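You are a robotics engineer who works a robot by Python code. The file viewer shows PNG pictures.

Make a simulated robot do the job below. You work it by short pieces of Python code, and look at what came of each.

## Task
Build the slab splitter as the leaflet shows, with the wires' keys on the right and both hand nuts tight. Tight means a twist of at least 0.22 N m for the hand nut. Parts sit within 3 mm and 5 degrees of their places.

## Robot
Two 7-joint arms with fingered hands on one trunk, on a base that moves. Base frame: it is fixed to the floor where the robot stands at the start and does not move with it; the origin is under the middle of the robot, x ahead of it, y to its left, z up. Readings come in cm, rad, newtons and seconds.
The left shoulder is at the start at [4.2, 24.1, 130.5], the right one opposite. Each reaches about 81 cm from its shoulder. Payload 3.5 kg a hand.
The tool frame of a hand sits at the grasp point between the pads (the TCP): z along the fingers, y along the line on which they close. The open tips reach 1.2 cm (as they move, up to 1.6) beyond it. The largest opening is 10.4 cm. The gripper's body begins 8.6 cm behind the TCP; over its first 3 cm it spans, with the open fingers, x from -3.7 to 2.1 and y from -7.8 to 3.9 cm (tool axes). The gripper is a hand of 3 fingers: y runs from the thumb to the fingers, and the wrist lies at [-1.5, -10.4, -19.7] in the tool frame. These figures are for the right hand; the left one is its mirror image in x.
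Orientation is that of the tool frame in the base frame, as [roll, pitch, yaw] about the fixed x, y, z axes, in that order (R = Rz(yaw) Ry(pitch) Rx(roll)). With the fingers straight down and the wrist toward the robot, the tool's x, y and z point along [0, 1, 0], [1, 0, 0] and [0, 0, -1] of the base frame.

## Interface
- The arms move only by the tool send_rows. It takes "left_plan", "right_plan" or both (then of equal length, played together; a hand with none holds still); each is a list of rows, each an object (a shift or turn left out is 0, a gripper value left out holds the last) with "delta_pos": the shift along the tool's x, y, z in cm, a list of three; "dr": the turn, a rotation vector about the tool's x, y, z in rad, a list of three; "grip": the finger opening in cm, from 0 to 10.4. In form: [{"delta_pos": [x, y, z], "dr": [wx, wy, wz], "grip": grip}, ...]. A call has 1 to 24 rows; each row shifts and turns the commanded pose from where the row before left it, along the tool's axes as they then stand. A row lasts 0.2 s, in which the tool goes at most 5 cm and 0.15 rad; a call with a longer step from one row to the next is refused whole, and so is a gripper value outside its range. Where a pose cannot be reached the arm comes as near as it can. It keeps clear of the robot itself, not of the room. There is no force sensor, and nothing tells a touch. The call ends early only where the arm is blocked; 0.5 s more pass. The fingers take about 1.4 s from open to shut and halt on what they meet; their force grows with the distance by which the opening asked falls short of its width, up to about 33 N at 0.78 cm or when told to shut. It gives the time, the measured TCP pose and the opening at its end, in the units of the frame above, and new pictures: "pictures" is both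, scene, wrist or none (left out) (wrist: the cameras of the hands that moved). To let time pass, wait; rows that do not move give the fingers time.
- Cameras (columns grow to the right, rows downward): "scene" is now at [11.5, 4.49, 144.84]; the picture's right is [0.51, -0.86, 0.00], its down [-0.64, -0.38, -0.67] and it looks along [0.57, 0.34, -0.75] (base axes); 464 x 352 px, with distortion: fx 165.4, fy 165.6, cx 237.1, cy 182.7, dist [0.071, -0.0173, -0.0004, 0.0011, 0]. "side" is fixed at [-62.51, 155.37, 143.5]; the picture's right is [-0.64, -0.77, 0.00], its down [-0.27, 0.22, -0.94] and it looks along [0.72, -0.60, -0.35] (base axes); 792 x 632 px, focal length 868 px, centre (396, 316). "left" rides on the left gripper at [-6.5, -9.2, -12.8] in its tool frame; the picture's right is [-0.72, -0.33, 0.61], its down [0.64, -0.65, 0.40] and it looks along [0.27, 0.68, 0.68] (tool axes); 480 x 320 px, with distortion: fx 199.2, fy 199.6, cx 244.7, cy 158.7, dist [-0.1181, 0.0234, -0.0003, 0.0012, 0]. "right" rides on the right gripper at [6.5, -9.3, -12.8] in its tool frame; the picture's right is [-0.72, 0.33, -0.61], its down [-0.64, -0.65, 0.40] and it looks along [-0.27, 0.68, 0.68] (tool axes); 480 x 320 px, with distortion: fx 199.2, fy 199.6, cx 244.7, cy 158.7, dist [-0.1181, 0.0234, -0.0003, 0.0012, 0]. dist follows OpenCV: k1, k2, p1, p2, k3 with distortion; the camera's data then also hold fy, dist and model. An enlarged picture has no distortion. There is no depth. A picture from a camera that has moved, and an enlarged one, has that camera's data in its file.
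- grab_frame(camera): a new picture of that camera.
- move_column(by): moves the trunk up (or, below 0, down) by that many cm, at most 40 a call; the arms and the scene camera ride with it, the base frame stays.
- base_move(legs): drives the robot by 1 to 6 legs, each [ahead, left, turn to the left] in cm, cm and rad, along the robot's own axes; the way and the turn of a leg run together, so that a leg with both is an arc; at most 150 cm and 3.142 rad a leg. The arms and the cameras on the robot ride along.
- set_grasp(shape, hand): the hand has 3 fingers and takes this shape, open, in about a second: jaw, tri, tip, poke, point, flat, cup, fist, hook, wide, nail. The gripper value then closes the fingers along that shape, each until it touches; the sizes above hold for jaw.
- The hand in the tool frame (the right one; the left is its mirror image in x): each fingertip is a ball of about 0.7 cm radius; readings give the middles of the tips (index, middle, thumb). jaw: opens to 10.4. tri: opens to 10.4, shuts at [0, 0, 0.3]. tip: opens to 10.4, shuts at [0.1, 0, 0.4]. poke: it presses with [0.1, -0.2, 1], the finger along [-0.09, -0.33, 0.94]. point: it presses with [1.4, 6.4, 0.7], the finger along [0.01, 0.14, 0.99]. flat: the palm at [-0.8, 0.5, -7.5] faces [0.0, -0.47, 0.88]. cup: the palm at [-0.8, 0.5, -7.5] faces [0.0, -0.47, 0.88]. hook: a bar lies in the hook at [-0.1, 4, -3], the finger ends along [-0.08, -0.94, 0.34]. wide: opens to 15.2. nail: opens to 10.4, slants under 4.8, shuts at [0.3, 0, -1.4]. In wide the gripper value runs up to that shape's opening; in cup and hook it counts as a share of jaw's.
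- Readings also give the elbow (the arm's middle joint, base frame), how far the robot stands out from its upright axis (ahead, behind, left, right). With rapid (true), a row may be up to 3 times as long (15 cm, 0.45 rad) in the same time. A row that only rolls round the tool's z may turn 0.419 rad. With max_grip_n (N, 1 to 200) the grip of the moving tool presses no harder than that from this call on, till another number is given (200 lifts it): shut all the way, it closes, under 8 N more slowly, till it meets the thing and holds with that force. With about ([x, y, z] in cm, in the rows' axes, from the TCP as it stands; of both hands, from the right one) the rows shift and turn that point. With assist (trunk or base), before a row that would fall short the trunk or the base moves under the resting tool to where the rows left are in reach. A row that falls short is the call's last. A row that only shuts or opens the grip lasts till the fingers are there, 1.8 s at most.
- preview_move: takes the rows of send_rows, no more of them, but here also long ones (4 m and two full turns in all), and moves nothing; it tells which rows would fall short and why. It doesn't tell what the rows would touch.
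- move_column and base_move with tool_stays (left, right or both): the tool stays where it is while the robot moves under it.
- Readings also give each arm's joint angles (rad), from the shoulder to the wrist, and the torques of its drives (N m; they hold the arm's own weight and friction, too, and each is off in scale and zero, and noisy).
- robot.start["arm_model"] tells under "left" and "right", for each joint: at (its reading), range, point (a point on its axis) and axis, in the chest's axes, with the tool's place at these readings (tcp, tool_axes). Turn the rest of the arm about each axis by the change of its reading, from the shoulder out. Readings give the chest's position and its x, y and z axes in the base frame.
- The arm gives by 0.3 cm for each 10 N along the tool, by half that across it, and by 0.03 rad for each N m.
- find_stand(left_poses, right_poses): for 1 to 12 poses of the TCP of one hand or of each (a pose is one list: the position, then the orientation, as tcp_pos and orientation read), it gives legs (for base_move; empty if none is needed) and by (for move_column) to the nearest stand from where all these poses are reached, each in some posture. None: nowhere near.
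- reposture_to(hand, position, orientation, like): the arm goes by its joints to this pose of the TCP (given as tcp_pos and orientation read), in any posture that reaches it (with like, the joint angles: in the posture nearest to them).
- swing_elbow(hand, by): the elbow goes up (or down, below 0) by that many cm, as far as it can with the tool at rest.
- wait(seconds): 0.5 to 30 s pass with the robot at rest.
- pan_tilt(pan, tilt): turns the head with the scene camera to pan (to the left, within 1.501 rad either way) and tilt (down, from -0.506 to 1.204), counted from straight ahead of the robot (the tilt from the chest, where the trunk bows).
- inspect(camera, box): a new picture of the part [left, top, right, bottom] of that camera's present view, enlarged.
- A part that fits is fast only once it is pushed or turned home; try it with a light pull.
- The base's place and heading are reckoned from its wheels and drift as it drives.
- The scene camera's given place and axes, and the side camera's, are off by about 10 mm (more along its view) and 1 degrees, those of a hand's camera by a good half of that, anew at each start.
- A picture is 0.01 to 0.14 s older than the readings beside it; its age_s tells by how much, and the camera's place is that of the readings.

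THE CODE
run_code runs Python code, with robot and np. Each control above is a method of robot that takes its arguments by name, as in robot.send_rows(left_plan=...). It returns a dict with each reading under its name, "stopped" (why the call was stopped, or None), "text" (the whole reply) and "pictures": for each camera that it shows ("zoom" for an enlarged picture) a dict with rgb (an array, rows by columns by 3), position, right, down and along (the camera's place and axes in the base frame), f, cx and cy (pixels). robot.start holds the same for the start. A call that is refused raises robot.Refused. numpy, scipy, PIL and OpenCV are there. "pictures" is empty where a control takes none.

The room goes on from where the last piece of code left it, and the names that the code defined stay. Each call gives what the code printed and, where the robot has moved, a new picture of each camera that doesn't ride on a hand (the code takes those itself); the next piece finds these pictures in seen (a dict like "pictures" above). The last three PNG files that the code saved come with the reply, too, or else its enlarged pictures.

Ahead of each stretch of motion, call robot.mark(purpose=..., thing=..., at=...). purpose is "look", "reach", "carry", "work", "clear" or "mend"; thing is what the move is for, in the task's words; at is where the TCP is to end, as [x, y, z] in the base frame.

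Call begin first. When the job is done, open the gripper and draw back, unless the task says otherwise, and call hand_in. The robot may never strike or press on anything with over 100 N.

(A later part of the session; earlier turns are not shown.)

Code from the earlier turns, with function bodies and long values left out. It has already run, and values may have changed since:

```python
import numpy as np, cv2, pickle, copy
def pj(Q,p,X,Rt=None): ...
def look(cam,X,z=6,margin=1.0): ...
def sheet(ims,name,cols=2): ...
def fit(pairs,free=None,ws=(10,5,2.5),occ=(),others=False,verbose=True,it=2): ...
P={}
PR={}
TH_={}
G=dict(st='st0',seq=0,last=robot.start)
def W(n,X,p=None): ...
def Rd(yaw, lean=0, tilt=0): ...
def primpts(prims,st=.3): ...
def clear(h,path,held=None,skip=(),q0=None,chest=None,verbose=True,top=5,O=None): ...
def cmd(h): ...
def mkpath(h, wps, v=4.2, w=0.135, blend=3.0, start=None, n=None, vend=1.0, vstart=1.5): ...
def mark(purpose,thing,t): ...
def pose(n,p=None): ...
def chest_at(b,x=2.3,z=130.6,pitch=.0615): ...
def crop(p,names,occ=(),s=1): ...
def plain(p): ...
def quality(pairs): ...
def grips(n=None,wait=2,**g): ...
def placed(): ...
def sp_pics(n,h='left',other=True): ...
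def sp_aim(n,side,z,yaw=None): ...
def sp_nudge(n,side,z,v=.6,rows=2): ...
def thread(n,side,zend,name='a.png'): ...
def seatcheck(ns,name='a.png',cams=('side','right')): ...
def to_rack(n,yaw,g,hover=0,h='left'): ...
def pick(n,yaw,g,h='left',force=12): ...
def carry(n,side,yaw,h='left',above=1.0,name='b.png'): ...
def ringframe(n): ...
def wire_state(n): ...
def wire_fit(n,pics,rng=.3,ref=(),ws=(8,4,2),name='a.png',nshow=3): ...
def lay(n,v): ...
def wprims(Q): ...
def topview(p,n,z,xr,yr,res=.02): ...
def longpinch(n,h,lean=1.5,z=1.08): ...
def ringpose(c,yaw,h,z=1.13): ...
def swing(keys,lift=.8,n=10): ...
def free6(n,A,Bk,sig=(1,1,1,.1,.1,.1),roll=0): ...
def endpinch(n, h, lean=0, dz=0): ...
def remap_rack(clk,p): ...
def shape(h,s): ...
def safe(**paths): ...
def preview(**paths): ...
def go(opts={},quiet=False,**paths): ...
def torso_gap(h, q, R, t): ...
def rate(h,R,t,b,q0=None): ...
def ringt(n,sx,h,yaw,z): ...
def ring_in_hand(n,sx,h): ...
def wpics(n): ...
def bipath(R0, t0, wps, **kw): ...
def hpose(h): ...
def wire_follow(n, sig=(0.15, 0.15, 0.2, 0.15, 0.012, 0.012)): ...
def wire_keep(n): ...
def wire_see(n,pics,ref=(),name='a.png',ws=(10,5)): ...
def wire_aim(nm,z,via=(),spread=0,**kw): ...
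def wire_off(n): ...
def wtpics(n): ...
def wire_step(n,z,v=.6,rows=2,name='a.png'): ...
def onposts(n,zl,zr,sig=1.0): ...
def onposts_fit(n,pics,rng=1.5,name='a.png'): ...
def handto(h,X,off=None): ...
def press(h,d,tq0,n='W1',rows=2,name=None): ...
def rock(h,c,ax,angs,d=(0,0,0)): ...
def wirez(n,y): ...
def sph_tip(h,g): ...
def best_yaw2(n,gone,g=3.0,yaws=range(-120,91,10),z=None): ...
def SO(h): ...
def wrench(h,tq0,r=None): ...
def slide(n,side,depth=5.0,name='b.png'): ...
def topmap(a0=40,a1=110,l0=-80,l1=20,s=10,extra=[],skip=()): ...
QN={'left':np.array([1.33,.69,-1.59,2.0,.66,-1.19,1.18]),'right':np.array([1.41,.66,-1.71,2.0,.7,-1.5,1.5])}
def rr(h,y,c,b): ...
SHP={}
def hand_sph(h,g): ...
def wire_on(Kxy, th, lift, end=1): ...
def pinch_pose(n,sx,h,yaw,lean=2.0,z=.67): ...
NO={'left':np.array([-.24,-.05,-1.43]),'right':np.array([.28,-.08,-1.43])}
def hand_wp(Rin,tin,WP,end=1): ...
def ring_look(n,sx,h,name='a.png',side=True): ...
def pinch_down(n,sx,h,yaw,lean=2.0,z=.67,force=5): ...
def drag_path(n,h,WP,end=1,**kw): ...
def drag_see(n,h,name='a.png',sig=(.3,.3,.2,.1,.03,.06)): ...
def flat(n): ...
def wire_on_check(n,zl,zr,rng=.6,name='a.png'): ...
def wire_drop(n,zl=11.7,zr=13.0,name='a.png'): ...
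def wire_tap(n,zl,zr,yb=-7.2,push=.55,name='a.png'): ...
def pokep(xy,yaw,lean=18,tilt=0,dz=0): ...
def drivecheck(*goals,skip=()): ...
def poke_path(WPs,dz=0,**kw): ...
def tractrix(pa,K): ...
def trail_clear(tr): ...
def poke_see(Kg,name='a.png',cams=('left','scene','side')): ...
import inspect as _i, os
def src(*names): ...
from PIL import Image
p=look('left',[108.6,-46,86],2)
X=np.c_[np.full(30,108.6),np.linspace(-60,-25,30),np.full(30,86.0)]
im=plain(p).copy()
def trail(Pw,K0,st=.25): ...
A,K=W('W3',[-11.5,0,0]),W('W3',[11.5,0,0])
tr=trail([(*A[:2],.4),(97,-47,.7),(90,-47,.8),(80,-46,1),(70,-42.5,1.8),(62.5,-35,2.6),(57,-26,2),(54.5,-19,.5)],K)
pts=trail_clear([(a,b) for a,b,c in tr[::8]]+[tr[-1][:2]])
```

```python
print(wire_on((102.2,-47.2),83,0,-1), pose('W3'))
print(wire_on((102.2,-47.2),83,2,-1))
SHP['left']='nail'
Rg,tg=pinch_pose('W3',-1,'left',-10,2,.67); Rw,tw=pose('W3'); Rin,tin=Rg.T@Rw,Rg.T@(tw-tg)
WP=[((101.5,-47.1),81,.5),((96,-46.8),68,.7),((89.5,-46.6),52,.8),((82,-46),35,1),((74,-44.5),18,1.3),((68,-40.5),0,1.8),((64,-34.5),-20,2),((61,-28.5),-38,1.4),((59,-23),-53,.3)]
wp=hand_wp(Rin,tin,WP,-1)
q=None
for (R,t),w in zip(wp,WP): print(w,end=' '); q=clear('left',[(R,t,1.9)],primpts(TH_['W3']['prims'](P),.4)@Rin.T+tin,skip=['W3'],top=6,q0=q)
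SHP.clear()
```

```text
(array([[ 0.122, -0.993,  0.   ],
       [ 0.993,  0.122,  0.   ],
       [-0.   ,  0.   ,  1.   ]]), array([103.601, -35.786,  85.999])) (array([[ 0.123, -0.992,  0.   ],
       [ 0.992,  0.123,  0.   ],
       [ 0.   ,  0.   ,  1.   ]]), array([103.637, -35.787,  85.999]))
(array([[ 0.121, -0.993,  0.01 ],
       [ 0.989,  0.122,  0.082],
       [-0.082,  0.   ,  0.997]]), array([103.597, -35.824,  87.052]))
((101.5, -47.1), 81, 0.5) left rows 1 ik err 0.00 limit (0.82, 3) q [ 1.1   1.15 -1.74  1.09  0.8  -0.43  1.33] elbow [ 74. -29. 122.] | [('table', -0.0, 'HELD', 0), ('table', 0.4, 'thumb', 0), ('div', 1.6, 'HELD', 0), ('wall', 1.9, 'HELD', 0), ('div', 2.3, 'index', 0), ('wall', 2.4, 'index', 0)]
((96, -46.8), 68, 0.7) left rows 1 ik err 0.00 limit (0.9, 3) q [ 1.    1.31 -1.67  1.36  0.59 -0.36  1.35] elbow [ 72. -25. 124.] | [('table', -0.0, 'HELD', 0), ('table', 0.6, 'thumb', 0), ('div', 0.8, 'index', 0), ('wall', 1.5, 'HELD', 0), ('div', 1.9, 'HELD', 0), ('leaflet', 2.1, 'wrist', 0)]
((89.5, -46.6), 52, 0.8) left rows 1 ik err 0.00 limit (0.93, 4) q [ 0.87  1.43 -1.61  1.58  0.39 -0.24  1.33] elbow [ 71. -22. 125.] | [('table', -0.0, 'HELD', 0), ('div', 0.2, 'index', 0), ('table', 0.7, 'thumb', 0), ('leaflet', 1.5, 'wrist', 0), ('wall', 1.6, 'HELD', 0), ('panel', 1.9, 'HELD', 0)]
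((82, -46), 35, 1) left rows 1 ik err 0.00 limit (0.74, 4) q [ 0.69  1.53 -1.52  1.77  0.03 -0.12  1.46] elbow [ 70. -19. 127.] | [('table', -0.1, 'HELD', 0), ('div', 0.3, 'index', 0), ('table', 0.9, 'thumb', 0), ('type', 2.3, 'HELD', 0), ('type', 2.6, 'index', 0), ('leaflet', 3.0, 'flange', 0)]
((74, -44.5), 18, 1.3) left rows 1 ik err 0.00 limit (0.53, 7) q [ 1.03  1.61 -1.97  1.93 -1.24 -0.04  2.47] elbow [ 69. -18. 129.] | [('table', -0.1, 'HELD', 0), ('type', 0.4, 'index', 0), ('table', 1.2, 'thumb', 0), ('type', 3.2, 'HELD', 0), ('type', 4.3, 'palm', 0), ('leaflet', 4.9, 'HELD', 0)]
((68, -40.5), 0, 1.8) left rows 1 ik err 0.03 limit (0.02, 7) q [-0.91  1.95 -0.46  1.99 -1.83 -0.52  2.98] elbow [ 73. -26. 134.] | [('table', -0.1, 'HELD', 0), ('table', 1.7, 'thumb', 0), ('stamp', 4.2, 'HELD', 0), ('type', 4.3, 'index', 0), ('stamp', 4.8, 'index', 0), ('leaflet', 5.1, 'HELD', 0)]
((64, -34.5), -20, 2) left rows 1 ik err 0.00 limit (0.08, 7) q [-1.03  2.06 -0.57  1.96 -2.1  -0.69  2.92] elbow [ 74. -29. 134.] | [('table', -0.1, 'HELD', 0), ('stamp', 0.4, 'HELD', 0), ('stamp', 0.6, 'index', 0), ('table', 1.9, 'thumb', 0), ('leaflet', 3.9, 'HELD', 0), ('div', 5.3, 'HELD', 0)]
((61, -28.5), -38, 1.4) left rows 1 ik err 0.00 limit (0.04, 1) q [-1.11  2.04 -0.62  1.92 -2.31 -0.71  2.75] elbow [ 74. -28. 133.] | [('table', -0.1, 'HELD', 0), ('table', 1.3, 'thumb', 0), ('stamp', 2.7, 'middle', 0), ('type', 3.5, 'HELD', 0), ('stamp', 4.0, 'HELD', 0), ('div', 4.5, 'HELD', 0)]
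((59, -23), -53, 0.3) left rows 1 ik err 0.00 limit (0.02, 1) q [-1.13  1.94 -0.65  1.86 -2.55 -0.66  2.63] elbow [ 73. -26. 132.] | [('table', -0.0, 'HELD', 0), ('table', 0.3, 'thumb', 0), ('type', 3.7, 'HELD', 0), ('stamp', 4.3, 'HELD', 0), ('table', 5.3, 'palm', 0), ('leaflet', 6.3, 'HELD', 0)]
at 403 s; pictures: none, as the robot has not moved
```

```python
SHP['left']='nail'
Y0=3
Rg,tg=pinch_pose('W3',-1,'left',Y0,2,.67); Rw,tw=pose('W3'); Rin,tin=Rg.T@Rw,Rg.T@(tw-tg)
clear('left',[(Rg,tg,3.3)],skip=['W3'])
WP=[((101.5,-47.0),81,.5),((96,-46.2),66,.8),((89.5,-45.6),49,1.0),((82,-45),31,1.2),((74.5,-43),12,1.4),((68.5,-38.5),-8,1.8),((65,-32),-28,1.8),((61.5,-26.5),-43,1.2),((59,-22),-55,.3)]
wp=hand_wp(Rin,tin,WP,-1)
q=None; HP=primpts(TH_['W3']['prims'](P),.4)@Rin.T+tin
for (R,t),w in zip(wp,WP): print(w,end=' '); q=clear('left',[(R,t,1.9)],HP,skip=['W3'],top=7,q0=q)
Rc,tc=cmd('left')
full=[(Rc,tc+[0,1.5,4],0),(Rg,tg+[0,0,2],0),(Rg,tg,0)]+[(R,t,0) for R,t in wp]
preview(left=full)
SHP.clear()
```

```text
left rows 1 ik err 0.00 limit (0.95, 3) q [ 1.05  1.07 -1.62  1.03  0.74 -0.67  1.52] elbow [ 74. -31. 121.] | [('table', -0.1, 'thumb', 0), ('wall', 0.8, 'index', 0), ('div', 1.6, 'thumb', 0), ('div', 2.3, 'camera', 0), ('wall', 2.3, 'palm', 0)]
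((101.5, -47.0), 81, 0.5) left rows 1 ik err 0.00 limit (0.94, 3) q [ 1.04  1.12 -1.62  1.11  0.72 -0.65  1.53] elbow [ 74. -30. 122.] | [('table', -0.0, 'HELD', 0), ('table', 0.5, 'thumb', 0), ('div', 1.7, 'HELD', 0), ('wall', 1.9, 'HELD', 0), ('div', 2.2, 'thumb', 0), ('wall', 2.2, 'index', 0), ('div', 3.0, 'camera', 0)]
((96, -46.2), 66, 0.8) left rows 1 ik err 0.00 limit (0.98, 3) q [ 0.94  1.31 -1.59  1.41  0.53 -0.54  1.54] elbow [ 72. -25. 123.] | [('table', -0.0, 'HELD', 0), ('wall', 0.6, 'HELD', 0), ('table', 0.8, 'thumb', 0), ('div', 2.0, 'index', 0), ('div', 2.5, 'HELD', 0), ('panel', 3.3, 'HELD', 0), ('leaflet', 3.4, 'wrist', 0)]
((89.5, -45.6), 49, 1.0) left rows 1 ik err 0.00 limit (0.87, 4) q [ 0.82  1.45 -1.55  1.64  0.31 -0.39  1.55] elbow [ 71. -21. 126.] | [('table', -0.1, 'HELD', 0), ('wall', 0.5, 'HELD', 0), ('table', 1.0, 'thumb', 0), ('div', 1.7, 'index', 0), ('leaflet', 2.6, 'flange', 0), ('panel', 2.8, 'HELD', 0), ('div', 3.1, 'HELD', 0)]
((82, -45), 31, 1.2) left rows 1 ik err 0.00 limit (0.68, 4) q [ 0.67  1.55 -1.53  1.83 -0.07 -0.25  1.68] elbow [ 70. -19. 128.] | [('table', -0.1, 'HELD', 0), ('table', 1.2, 'thumb', 0), ('div', 1.6, 'index', 0), ('wall', 2.8, 'HELD', 0), ('leaflet', 3.1, 'flange', 0), ('type', 3.2, 'HELD', 0), ('type', 3.4, 'index', 0)]
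((74.5, -43), 12, 1.4) left rows 1 ik err 0.00 limit (0.56, 4) q [ 0.73  1.64 -1.71  1.96 -0.9  -0.13  2.22] elbow [ 69. -17. 130.] | [('table', -0.1, 'HELD', 0), ('table', 1.4, 'thumb', 0), ('type', 2.0, 'index', 0), ('type', 4.7, 'HELD', 0), ('type', 5.3, 'palm', 0), ('leaflet', 5.6, 'thumb', 0), ('leaflet', 6.0, 'HELD', 0)]
((68.5, -38.5), -8, 1.8) left rows 1 ik err 0.19 limit (0.02, 7) q [-0.76  1.89 -0.62  1.99 -1.82 -0.5   2.98] elbow [ 73. -24. 134.] | [('table', -0.1, 'HELD', 0), ('table', 1.8, 'thumb', 0), ('leaflet', 4.4, 'HELD', 0), ('stamp', 4.7, 'HELD', 0), ('stamp', 5.4, 'thumb', 0), ('type', 6.1, 'index', 0), ('div', 6.7, 'HELD', 0)]
((65, -32), -28, 1.8) left rows 1 ik err 0.00 limit (0.05, 7) q [-0.94  1.98 -0.68  1.92 -2.12 -0.71  2.95] elbow [ 74. -26. 134.] | [('table', -0.1, 'HELD', 0), ('stamp', 1.4, 'index', 0), ('table', 1.8, 'thumb', 0), ('stamp', 2.4, 'HELD', 0), ('leaflet', 3.0, 'HELD', 0), ('div', 4.4, 'HELD', 0), ('stamp', 5.6, 'palm', 0)]
((61.5, -26.5), -43, 1.2) left rows 1 ik err 0.00 limit (0.16, 1) q [-0.99  1.93 -0.74  1.88 -2.31 -0.73  2.79] elbow [ 73. -25. 133.] | [('table', -0.1, 'HELD', 0), ('table', 1.2, 'thumb', 0), ('type', 3.3, 'HELD', 0), ('stamp', 4.3, 'middle', 0), ('leaflet', 4.5, 'HELD', 0), ('div', 5.3, 'HELD', 0), ('stamp', 5.3, 'HELD', 0)]
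((59, -22), -55, 0.3) left rows 1 ik err 0.00 limit (0.15, 1) q [-1.    1.85 -0.79  1.82 -2.5  -0.72  2.67] elbow [ 72. -23. 132.] | [('table', -0.0, 'HELD', 0), ('table', 0.3, 'thumb', 0), ('type', 4.1, 'HELD', 0), ('stamp', 4.4, 'HELD', 0), ('table', 5.3, 'palm', 0), ('leaflet', 6.4, 'HELD', 0), ('leaflet', 7.6, 'wrist', 0)]
at 403 s; pictures: scene, side
```

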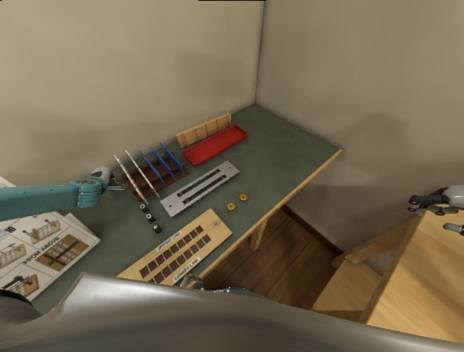

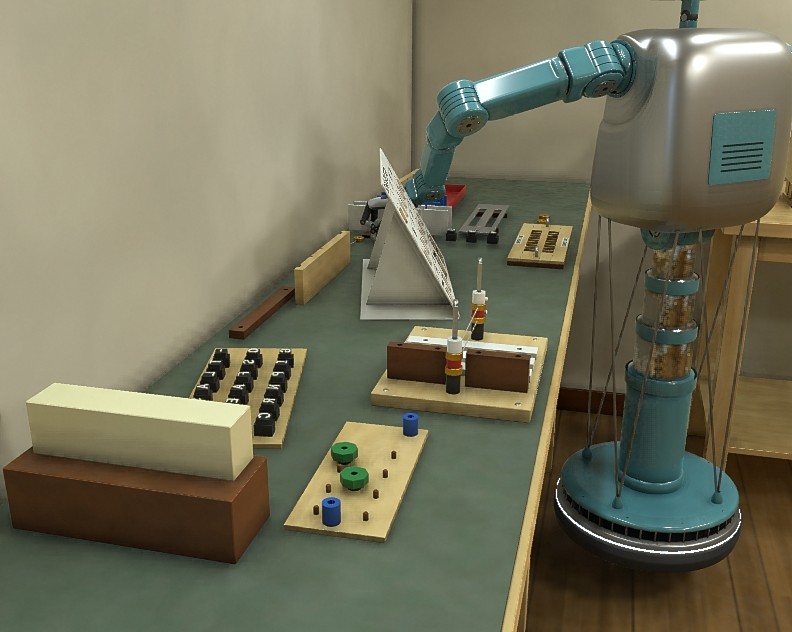

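```python
Rc,tc=cmd('left')
pl=mkpath('left',[(None,tc+[0,.6,2]),(Rd(0,5),[99,-45.5,90.8])],v=3,blend=1)
clear('left',pl,top=6)
SHP['left']='nail'; clear('left',[(pl[-1][0],pl[-1][1],10.4)],top=6); SHP.clear()
if safe(left=pl):
    mark('mend','wire',pl[-1][1])
    if go(left=pl):
        shape('left','nail')
        Rg,tg=pinch_pose('W3',-1,'left',Y0,2,.67)
        grips(None,wait=0,left=3.3)
        pl=mkpath('left',[(Rg,tg+[-.3,0,2.0])],v=2); clear('left',pl,top=6)
        mark('reach','wire',tg); go(left=pl)
        pics=[look('left',A+[0,0,.5],4),look('left',K+[0,0,.5],3),look('side',A+[0,0,1.5],6),look('left',(A+K)/2,1.2)]
        sheet([crop(p,['W3'],['W3']) for p in pics],'a.png',2)
```

```text
left rows 5 ik err 0.00 limit (0.96, 7) q [ 0.89  1.31 -1.36  1.47  0.55 -0.85  1.58] elbow [ 72. -25. 124.] | [('div', 1.7, 'index', 0), ('table', 1.7, 'index', 0), ('W3', 2.0, 'index', 0), ('div', 2.6, 'camera', 0), ('leaflet', 4.7, 'wrist', 0), ('wall', 5.8, 'middle', 4)]
left rows 1 ik err 0.00 limit (1.0, 3) q [ 1.06  1.32 -1.57  1.47  0.56 -0.82  1.63] elbow [ 73. -25. 125.] | [('wall', 0.8, 'index', 0), ('div', 4.5, 'thumb', 0), ('table', 5.0, 'thumb', 0), ('W3', 5.2, 'index', 0), ('wall', 6.0, 'palm', 0), ('leaflet', 6.3, 'forearm', 0)]
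  left t=404.4 at [ 99.04 -45.33  90.79] off [ 0.04  0.17 -0.01] [ 0.004 -0.    -0.002] open 0.0 q [ 1.07  1.32 -1.6   1.46  0.56 -0.81  1.64]
  shape left nail 9.39 [[-0.01, 5.4, 0.38], [0.92, -0.32, -4.69], [-0.09, -5.69, 0.23]] None
  grip left 3.27 [[-0.23, 2.27, -1.46], [0.93, -0.35, -4.72], [-0.18, -2.53, -1.51]] None
left rows 3 ik err 0.00 limit (1.03, 3) q [ 0.98  1.13 -1.45  1.13  0.7  -0.76  1.46] elbow [ 73. -30. 121.] | [('wall', 1.1, 'index', 2), ('W3', 1.2, 'index', 2), ('div', 1.9, 'thumb', 2), ('table', 1.9, 'thumb', 2), ('wall', 2.6, 'palm', 2), ('div', 3.9, 'palm', 2)]
  left t=410.1 at [101.89 -46.6   87.21] off [-0.12  0.35 -0.03] [0.001 0.001 0.003] open 3.29 q [ 1.1   1.14 -1.66  1.13  0.74 -0.71  1.53]
at 410 s; pictures: scene, side, a.png
```

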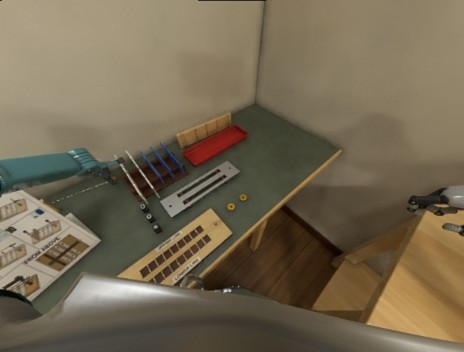

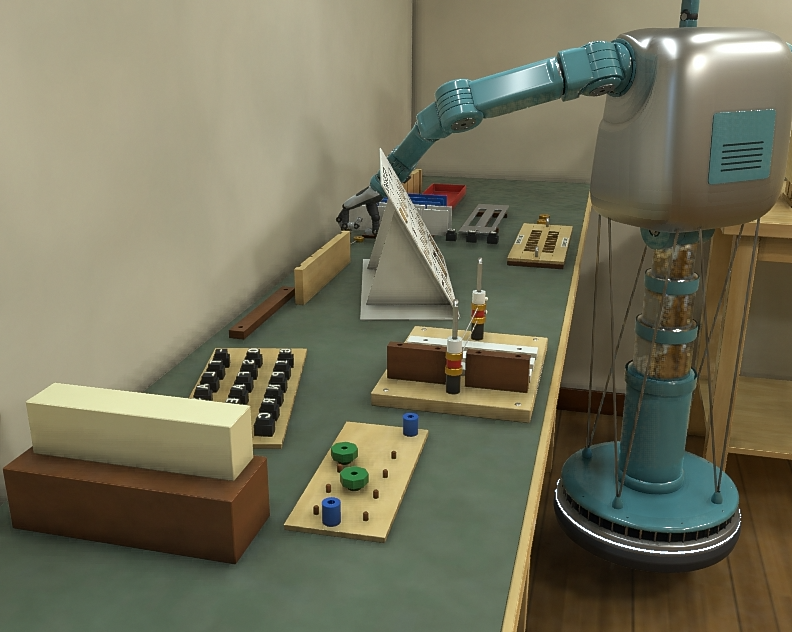

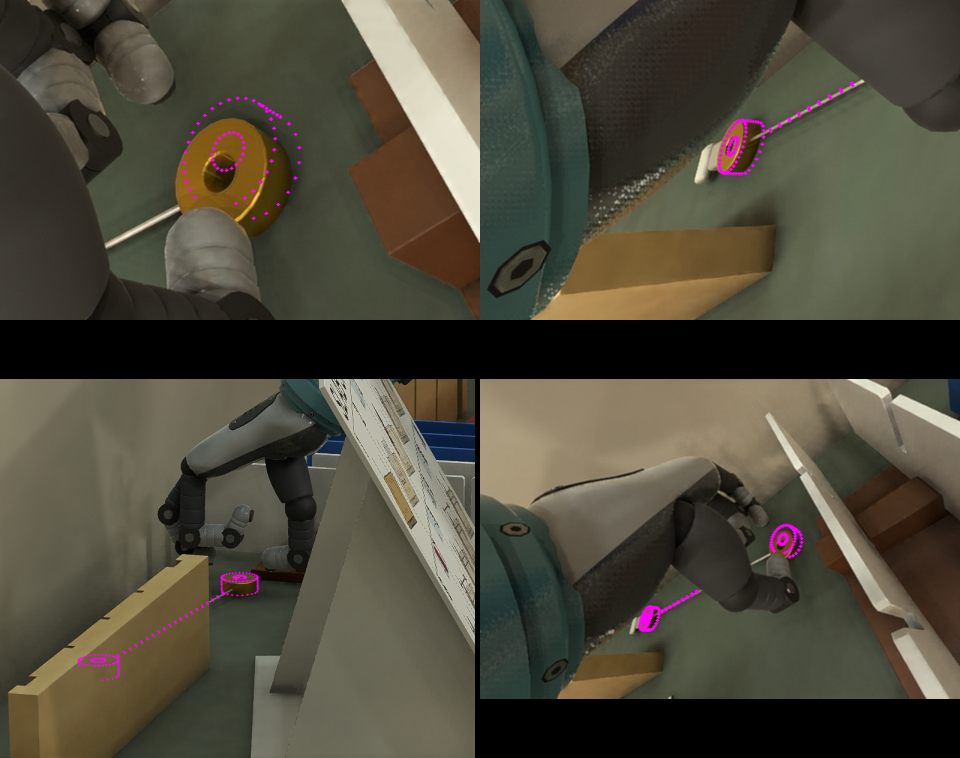

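```python
k=TH_['W3']['k']; PR[k][1][:]=[1,1,.1]; prs=[('W3',p) for p in pics]
fit(prs,[k],ws=(24,14,8,4,2),occ=['W3'],verbose=False); quality(prs); A,K=wire_state('W3'); ring_in_hand('W3',-1,'left')
sheet([crop(p,['W3'],['W3']) for p in pics],'a.png',2)
Rg,tg=pinch_pose('W3',-1,'left',Y0,2,.67); clear('left',[(Rg,tg,3.3)],skip=['W3'])
```

```text
fit W3/le 58:0.30 W3/le 95:0.23 W3/si 60:0.78 W3/le 153:0.28
  W3 plain [101.88 -46.82  86.  ] keyed [105.2  -24.06  86.  ] pitch 0.0 roll 0.0 yaw 81.7 k [103.54  -35.438   1.426]
   left ring [-0.22 -0.04  0.71] tips mid [-0.2  -0.01 -1.46] open 3.29 TCPw [101.89 -46.6   87.21] cmd [102.01 -46.95  87.24]
left rows 1 ik err 0.00 limit (0.98, 3) q [ 1.02  1.09 -1.59  1.07  0.71 -0.68  1.54] elbow [ 74. -31. 121.] | [('table', -0.1, 'thumb', 0), ('wall', 1.1, 'index', 0), ('div', 1.9, 'thumb', 0), ('div', 2.3, 'camera', 0), ('wall', 2.7, 'palm', 0)]
at 410 s; pictures: a.png
```

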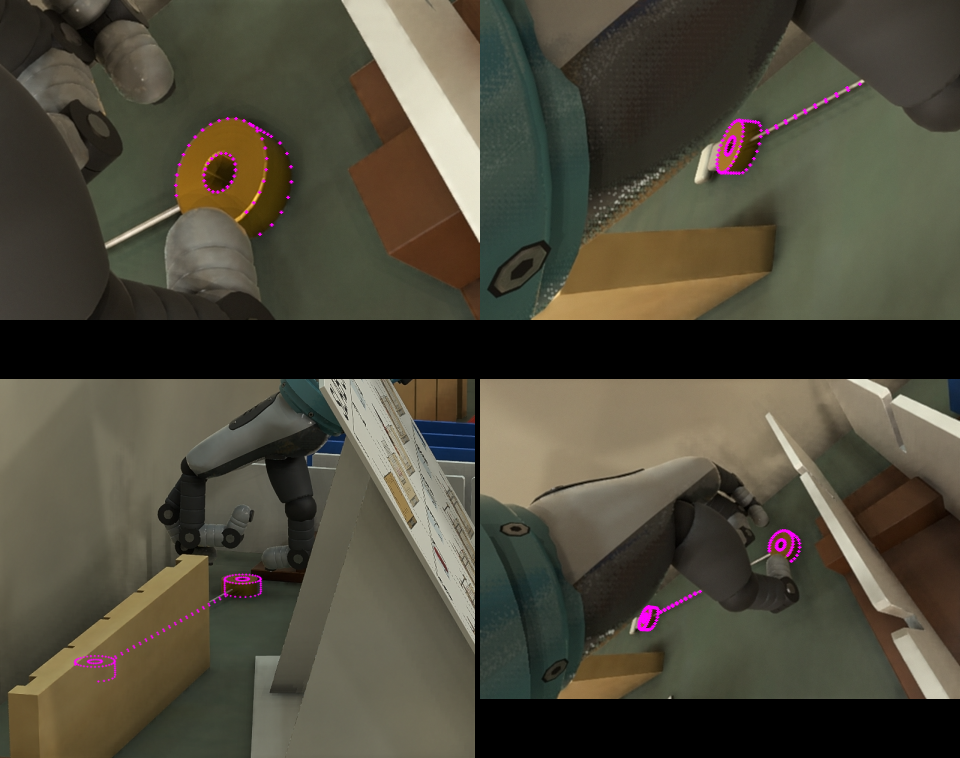

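```python
pinch_down('W3',-1,'left',Y0,2,.67,5)
A,K=W('W3',[-11.5,0,0]),W('W3',[11.5,0,0])
pics=[look('left',A+[0,0,.5],4),look('left',K+[0,0,.5],3),look('side',A+[0,0,1.5],6),look('left',(A+K)/2,1.2)]
prs=[('W3',p) for p in pics]; flat('W3'); k=TH_['W3']['k']; PR[k][1][:]=[.5,.5,.05]
fit(prs,[k],ws=(14,8,4,2),occ=['W3'],verbose=False); quality(prs); A,K=wire_state('W3'); ring_in_hand('W3',-1,'left')
sheet([crop(p,['W3'],['W3']) for p in pics],'a.png',2)
```

```text
left t=410.9 at [102.03 -46.73  85.37] off [-0.06  0.2   0.1 ] [0.002 0.001 0.004] open 3.31 q [ 1.06  1.08 -1.65  1.05  0.74 -0.66  1.54]
  force [ 0.7 -0.9  1.3] [[-0.15, 2.38, -1.4], [0.93, -0.35, -4.72], [-0.17, -2.36, -1.61]]
  grip left 2.15 [[-0.25, 1.62, -1.39], [0.88, -0.32, -5.46], [-0.12, -1.96, -1.56]] None
  force [ 1.8 -1.2 -1.3]
  fit W3/le 50:0.37 W3/le 31:0.15 W3/si 55:0.62 W3/le 82:0.36
  W3 plain [101.96 -46.92  86.  ] keyed [105.28 -24.16  86.  ] pitch 0.0 roll 0.0 yaw 81.7 k [103.619 -35.538   1.426]
   left ring [-0.2  -0.04 -1.18] tips mid [-0.18 -0.17 -1.48] open 2.15 TCPw [102.03 -46.71  85.33] cmd [102.09 -46.93  85.27]
at 413 s; pictures: scene, side, a.png
```

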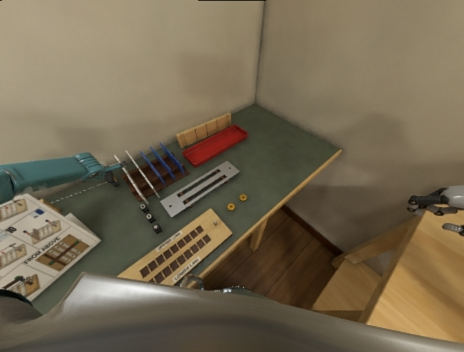

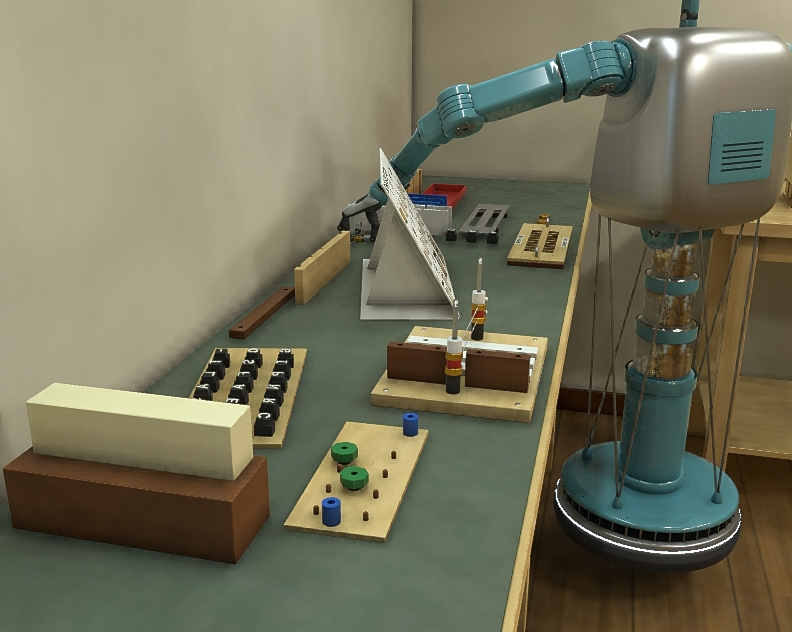

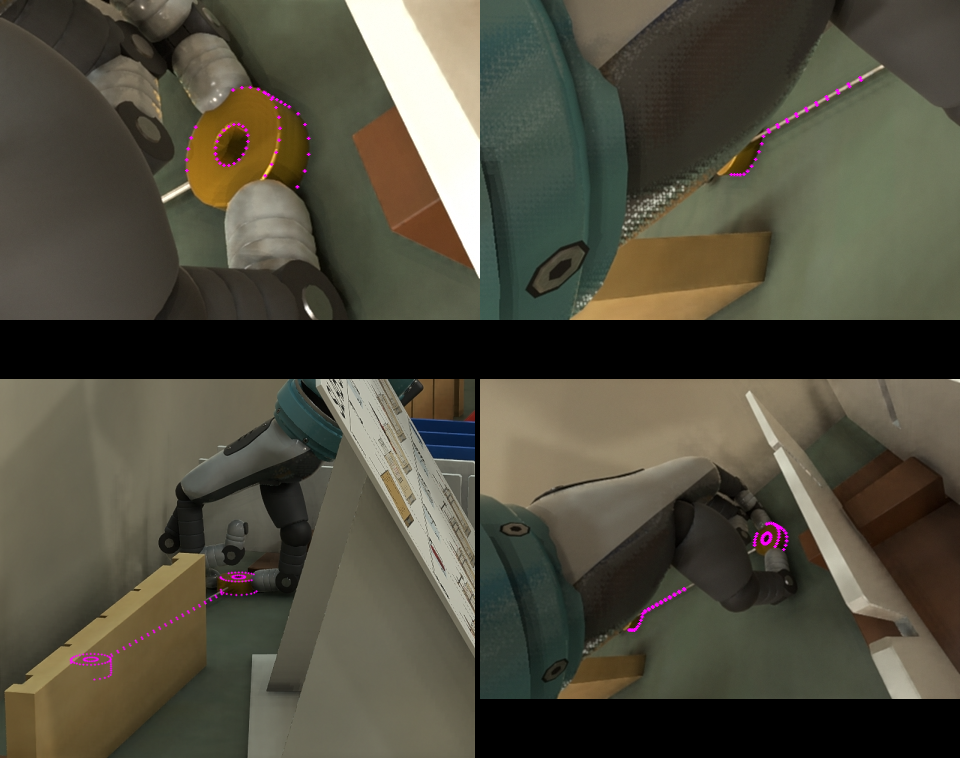

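```python
WP=[((101.3,-46.8),80,.6),((96,-46.3),67,.9),((89.5,-45.7),51,1.1),((82,-45),32,1.2),((74.5,-43),12,1.3)]
pd=drag_path('W3','left',WP,end=-1,v=2.0,w=.09,blend=2,vstart=.6,vend=.9)
if safe(left=pd):
    mark('carry','wire',pd[-1][1]); 
    if go(left=pd): drag_see('W3','left')
```

```text
left rows 15 ik err 0.00 limit (0.55, 4) q [ 0.42  1.63 -1.42  1.97 -0.87 -0.17  2.22] elbow [ 69. -18. 130.] | [('table', -0.2, 'HELD', 1), ('table', 0.6, 'thumb', 0), ('wall', 0.8, 'HELD', 4), ('type', 1.2, 'index', 12), ('div', 1.4, 'index', 8), ('div', 1.7, 'HELD', 0), ('panel', 2.1, 'HELD', 7)]
  left t=416.2 at [ 74.61 -42.99  86.52] off [-0.14  0.22 -0.04] [-0.002  0.003  0.   ] open 2.06 q [ 0.78  1.64 -1.76  1.96 -0.85 -0.15  2.18]
  fit W3/le 51:0.41 W3/le 79:0.37 W3/sc 102:0.22 W3/sc 78:0.20 W3/si 71:0.40 W3/si 47:0.30
  W3 plain [ 74.66 -42.96  87.1 ] keyed [ 97.11 -38.07  86.08] pitch -2.5 roll -1.5 yaw 12.3 k [ 0.221  0.128  0.063 -0.023 -0.015  0.009]
   left ring [-0.17 -0.01 -1.07] tips mid [-0.2  -0.09 -1.46] open 2.06 TCPw [ 74.79 -42.93  86.52] cmd [ 74.75 -43.22  86.56]
at 416 s; pictures: scene, side, a.png
```

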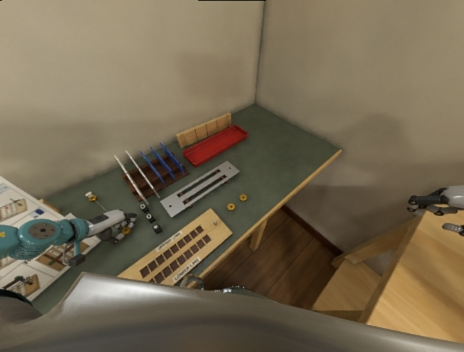

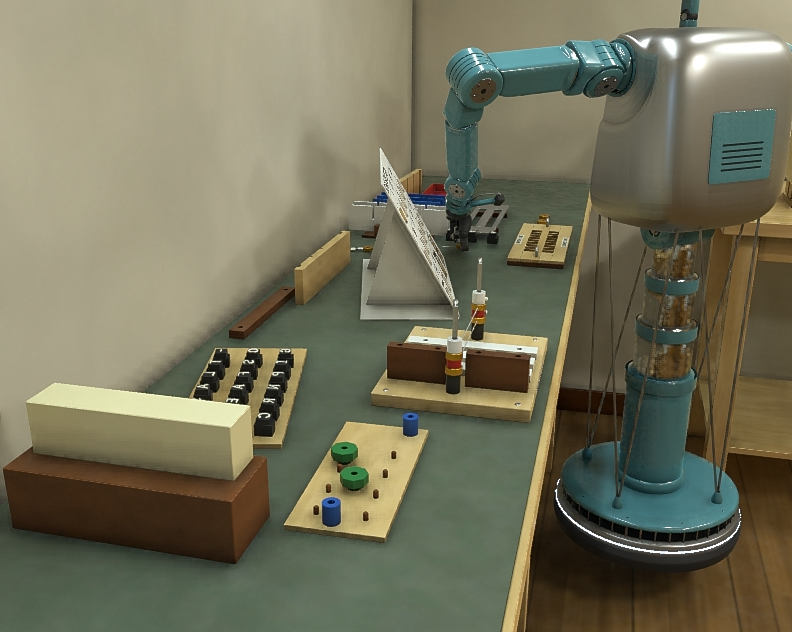

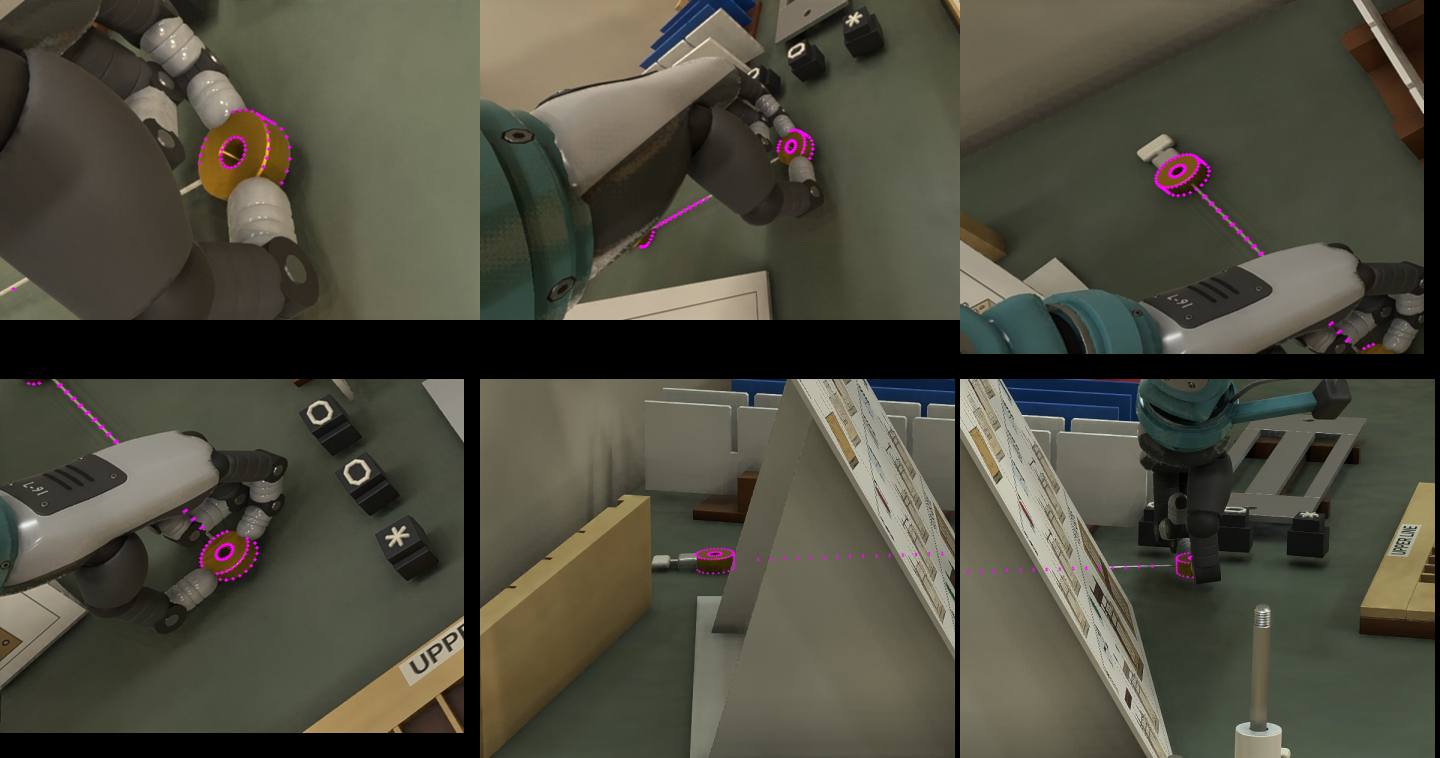

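```python
for WP in ([((68.5,-38.5),-8,1.6),((65,-32),-28,1.7),((61.5,-26.5),-43,1.2),((59,-22),-55,.3)],
           [((68.5,-38.5),-8,1.6),((65,-32),-28,1.7),((61.5,-26.5),-44,1.2),((59.5,-20),-60,.8),((58.5,-14),-72,.3)]):
    pd=drag_path('W3','left',WP,end=-1,v=2.0,w=.09,blend=2,vstart=.9,vend=.6); print(safe(left=pd))
    (p,d,_)=WP[-1]; Kk=np.array(p)+23*np.array([np.cos(np.radians(d)),np.sin(np.radians(d))]); print('K',Kk.round(1))
    for b in ((16,-35,0),(16,-40,15),(18,-45,25),(16,-28,0),(14,-32,10)):
        o=[]
        for h,X,y in(('left',p,d+90-20),('right',Kk,d+90+22)):
            R=Rd(y,2); r=rate(h,R,np.r_[X,86.67]-R@NO[h],b); o.append((round(r[1],2),round(r[2],2),r[3],round(r[4],1),r[5].round(0)))
        print(b,o)
```

```text
left rows 15 ik err 0.31 limit (0.02, 7) q [-0.96  1.85 -0.83  1.86 -2.46 -0.67  2.64] elbow [ 72. -23. 132.] | [('table', 0.0, 'HELD', 3), ('table', 0.5, 'index', 14), ('stamp', 0.9, 'index', 8), ('stamp', 2.0, 'HELD', 7), ('type', 2.4, 'index', 0), ('type', 2.9, 'HELD', 11), ('leaflet', 3.3, 'HELD', 7)]
True
K [ 72.2 -40.8]
(16, -35, 0) [(np.float64(0.0), np.float64(0.56), np.int64(6), np.float64(14.9), array([ 39.,   3., 111.])), (np.float64(0.0), np.float64(0.69), np.int64(2), np.float64(19.4), array([ 47., -65., 117.]))]
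(16, -40, 15) [(np.float64(0.0), np.float64(0.75), np.int64(6), np.float64(16.5), array([ 32.,  -1., 112.])), (np.float64(0.0), np.float64(0.71), np.int64(3), np.float64(24.1), array([ 54., -70., 120.]))]
(18, -45, 25) [(np.float64(0.0), np.float64(0.78), np.int64(2), np.float64(17.1), array([ 29.,  -4., 112.])), (np.float64(0.0), np.float64(0.82), np.int64(3), np.float64(25.5), array([ 59., -73., 119.]))]
(16, -28, 0) [(np.float64(0.0), np.float64(0.47), np.int64(6), np.float64(13.6), array([ 41.,   4., 110.])), (np.float64(0.0), np.float64(0.85), np.int64(2), np.float64(21.4), array([ 45., -62., 116.]))]
(14, -32, 10) [(np.float64(0.0), np.float64(0.64), np.int64(6), np.float64(14.9), array([ 35.,   1., 111.])), (np.float64(0.0), np.float64(0.08), np.int64(3), np.float64(23.5), array([ 52., -61., 125.]))]
left rows 19 ik err 0.31 limit (0.02, 7) q [-1.    1.8  -0.89  1.69 -2.73 -0.72  2.56] elbow [ 72. -21. 131.] | [('table', 0.0, 'HELD', 3), ('table', 0.5, 'index', 18), ('stamp', 0.9, 'index', 8), ('stamp', 1.7, 'HELD', 18), ('type', 2.4, 'index', 0), ('type', 2.7, 'HELD', 11), ('leaflet', 3.3, 'HELD', 7)]
True
K [ 65.6 -35.9]
(16, -35, 0) [(np.float64(0.0), np.float64(0.57), np.int64(4), np.float64(18.0), array([ 35.,  11., 115.])), (np.float64(0.0), np.float64(0.75), np.int64(2), np.float64(19.8), array([ 46., -67., 116.]))]
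(16, -40, 15) [(np.float64(0.0), np.float64(0.81), np.int64(4), np.float64(21.3), array([ 28.,   6., 115.])), (np.float64(0.0), np.float64(0.91), np.int64(3), np.float64(21.3), array([ 52., -69., 116.]))]
(18, -45, 25) [(np.float64(0.0), np.float64(0.95), np.int64(4), np.float64(21.9), array([ 25.,   1., 115.])), (np.float64(0.0), np.float64(0.8), np.int64(4), np.float64(20.2), array([ 58., -70., 115.]))]
(16, -28, 0) [(np.float64(0.0), np.float64(0.61), np.int64(4), np.float64(15.5), array([ 38.,  13., 113.])), (np.float64(0.0), np.float64(0.84), np.int64(3), np.float64(22.3), array([ 44., -65., 117.]))]
(14, -32, 10) [(np.float64(0.0), np.float64(0.81), np.int64(4), np.float64(18.9), array([ 32.,  10., 113.])), (np.float64(0.0), np.float64(0.88), np.int64(3), np.float64(23.2), array([ 47., -67., 117.]))]
at 416 s; pictures: scene, side
```

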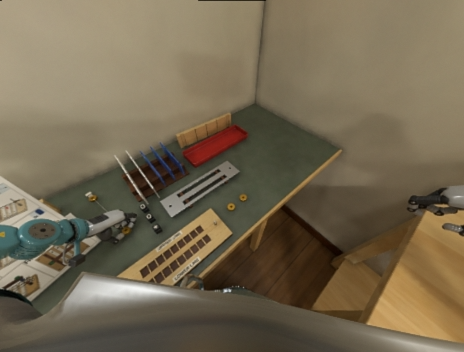

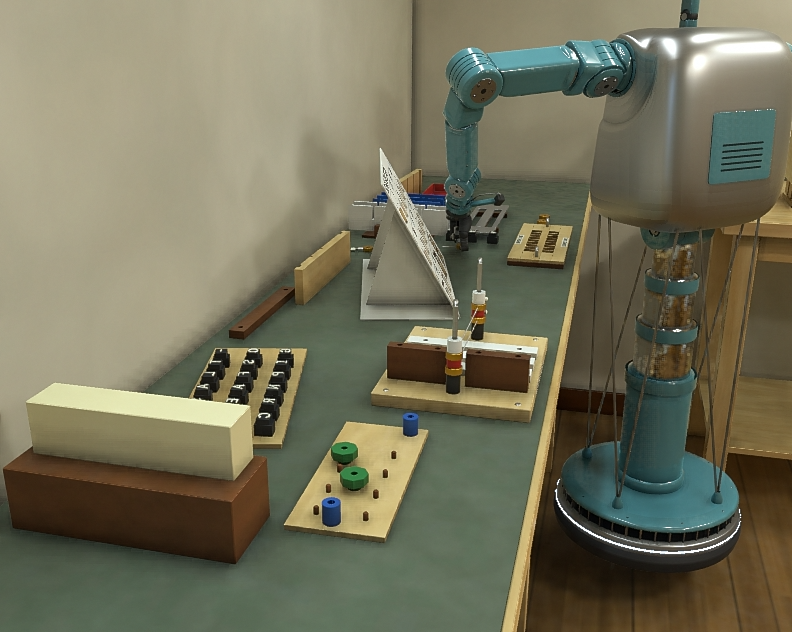

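```python
WP=[((69,-38.3),-8,1.6),((65.8,-31.5),-28,1.8),((62,-26),-44,1.3),((58.7,-22),-55,.45)]
pd=drag_path('W3','left',WP,end=-1,v=2.0,w=.08,blend=2,vstart=.9,vend=.6)
Kk=np.array([58.7,-22])+23*np.array([np.cos(np.radians(-55)),np.sin(np.radians(-55))]); R=Rd(57,2)
clear('right',[(R,np.r_[Kk,86.67]-R@NO['right'],3.4)],skip=['W3'],chest=chest_at((16,-33,0)),q0=QN['right'],top=6)
if safe(left=pd):
    mark('carry','wire',pd[-1][1]); 
    if go(left=pd): drag_see('W3','left')
```

```text
left rows 16 ik err 0.47 limit (0.02, 7) q [-0.96  1.86 -0.84  1.87 -2.45 -0.66  2.64] elbow [ 72. -23. 132.] | [('table', 0.0, 'HELD', 3), ('table', 0.6, 'index', 15), ('stamp', 1.4, 'index', 9), ('type', 2.3, 'index', 0), ('leaflet', 2.6, 'HELD', 8), ('stamp', 2.9, 'HELD', 8), ('type', 3.1, 'HELD', 12)]
right rows 1 ik err 0.00 limit (0.74, 2) q [ 1.22  0.34 -1.78  0.96  1.86 -0.45 -0.63] elbow [ 47. -64. 118.] | [('table', -0.1, 'thumb', 0), ('type', 3.3, 'thumb', 0), ('leaflet', 3.6, 'index', 0), ('table', 5.0, 'palm', 0), ('type', 5.9, 'palm', 0), ('stamp', 6.3, 'thumb', 0)]
  left t=420.8 at [ 58.67 -22.22  85.82] off [-0.08  0.17 -0.09] [-0.002 -0.001  0.001] open 1.99 q [ 1.32  2.02 -2.49  1.87 -0.77  0.71  0.66]
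  fit W3/le 49:0.24 W3/le 73:0.52 W3/sc 38:0.56 W3/si 145:0.66 W3/si 145:0.60
  W3 plain [ 58.8  -21.99  86.4 ] keyed [ 71.67 -41.04  86.07] pitch -0.8 roll 0.3 yaw -56.0 k [ 0.075  0.02   0.004  0.005  0.    -0.016]
   left ring [-0.19 -0.1  -1.16] tips mid [-0.2  -0.07 -1.36] open 1.99 TCPw [ 58.84 -22.19  85.74] cmd [ 58.75 -22.4   85.91]
at 421 s; pictures: scene, side, a.png
```

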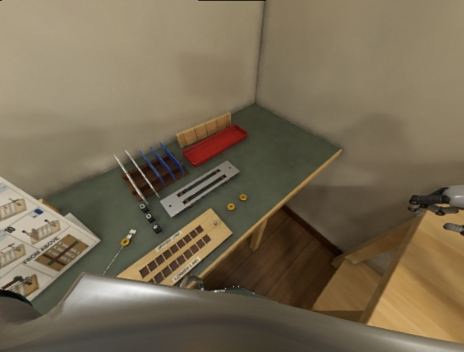

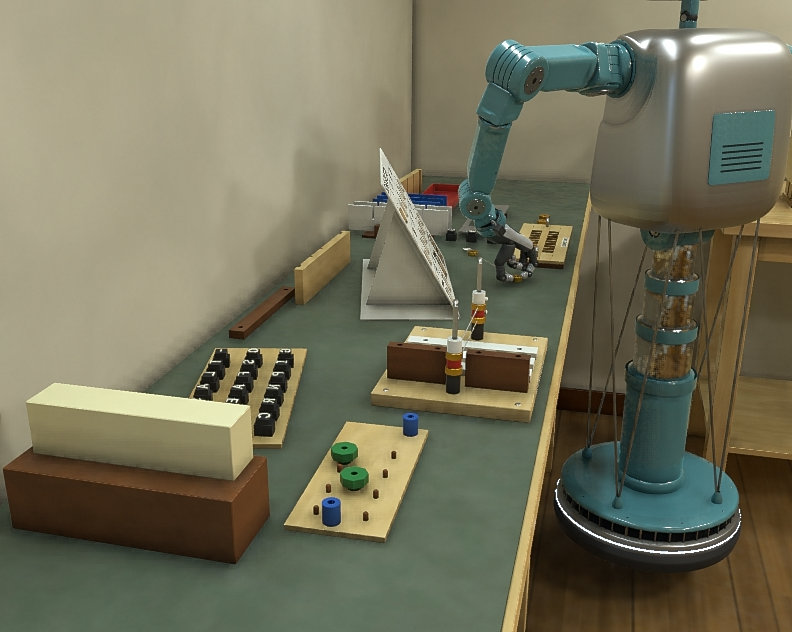

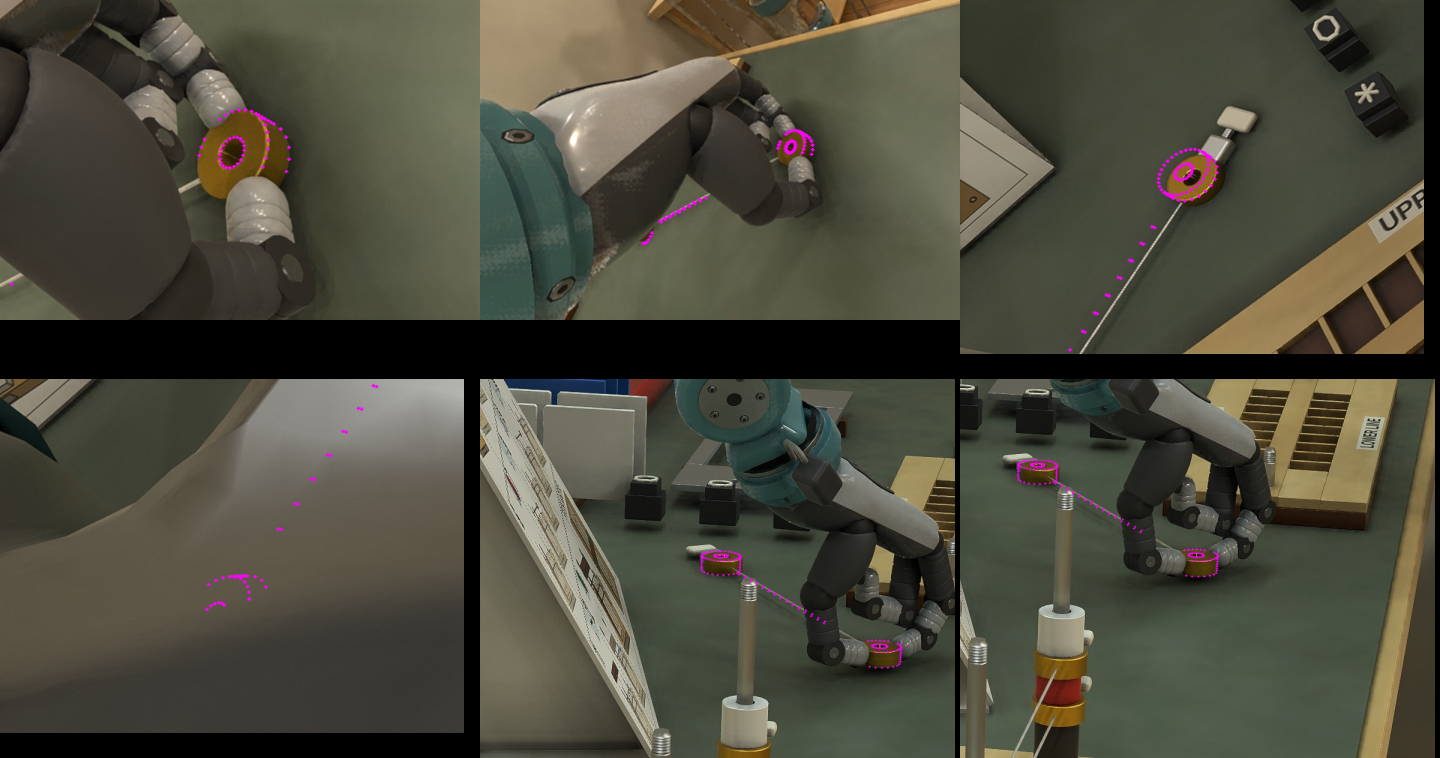

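```python
Rc,tc=cmd('left')
pl0=mkpath('left',[(None,tc+[0,0,-.3])],v=.5)
pl=mkpath('left',[(None,tc+[0,0,2.5],3.4),(Rd(-80,2),[58,-20,92],3.4)],v=3.5,w=.14,blend=1.5,start=(Rc,tc+[0,0,-.3],3.4))
clear('left',pl,top=5)
if safe(left=pl):
    mark('carry','wire',pl0[-1][1]); go(left=pl0,quiet=True)
    mark('clear','wire',pl[-1][1]); grips(None,wait=0,left=3.4); go(left=pl)
    flat('W3')
    GO=[(21,-42,-30),(16,-33,0)]
    print(drivecheck(*GO))
    q=None
    for b in [(23.9,-48.9,-50),(22.5,-45.5,-40),(21,-42,-30),(18.5,-37.5,-15),(16,-33,0)]:
        q=clear('left',[pl[-1]],chest=chest_at(b),q0=q,top=3)
```

```text
left rows 9 ik err 0.00 limit (0.07, 3) q [ 1.04  2.3  -2.49  2.01  0.29  0.57  0.24] elbow [ 53.  -9. 139.] | [('W3', 0.8, 'thumb', 0), ('table', 1.9, 'index', 0), ('W3', 5.6, 'palm', 0), ('table', 6.9, 'palm', 0), ('stamp', 8.7, 'middle', 0)]
  grip left 3.3 [[-0.15, 2.38, -1.29], [0.93, -0.39, -4.77], [-0.1, -2.47, -1.52]] None
  left t=424.9 at [ 58.03 -19.64  91.95] off [ 0.03  0.36 -0.05] [ 0.001 -0.002  0.002] open 3.3 q [ 1.26  2.5  -2.46  2.   -0.3   0.57  0.74]
max a 23.8 [(('left', 'W3'), 5.7), ((6, -82), 11.3), ((5.9, -82.5), 11.8), (('left', 'stamp'), 12.7), (('left', 'stamp2'), 13.7)]
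5.7372508192435685
left rows 1 ik err 0.00 limit (0.1, 3) q [ 1.23  2.46 -2.46  2.01 -0.21  0.55  0.68] elbow [ 47.  -7. 137.] | [('W3', 5.8, 'index', 0), ('table', 6.7, 'thumb', 0)]
left rows 1 ik err 0.00 limit (0.34, 3) q [ 1.09  2.15 -2.23  2.15 -0.15  0.33  0.79] elbow [ 48.  -1. 136.] | [('W3', 5.8, 'index', 0), ('table', 6.7, 'thumb', 0)]
left rows 1 ik err 0.00 limit (0.33, 4) q [ 0.6   1.84 -1.59  2.19 -0.23  0.16  1.06] elbow [ 49.   4. 135.] | [('W3', 5.8, 'index', 0), ('table', 6.7, 'thumb', 0)]
left rows 1 ik err 0.00 limit (0.02, 1) q [-1.13  2.03  0.32  2.05 -0.62  0.1   1.74] elbow [ 49.   7. 133.] | [('W3', 5.8, 'index', 0), ('table', 6.7, 'thumb', 0)]
left rows 1 ik err 14.11 limit (0.02, 1) q [-1.13  2.55  0.55  1.77  0.13  0.18  1.26] elbow [ 45.   7. 138.] | [('W3', 5.8, 'index', 0), ('table', 6.7, 'thumb', 0)]
at 425 s; pictures: scene, side
```

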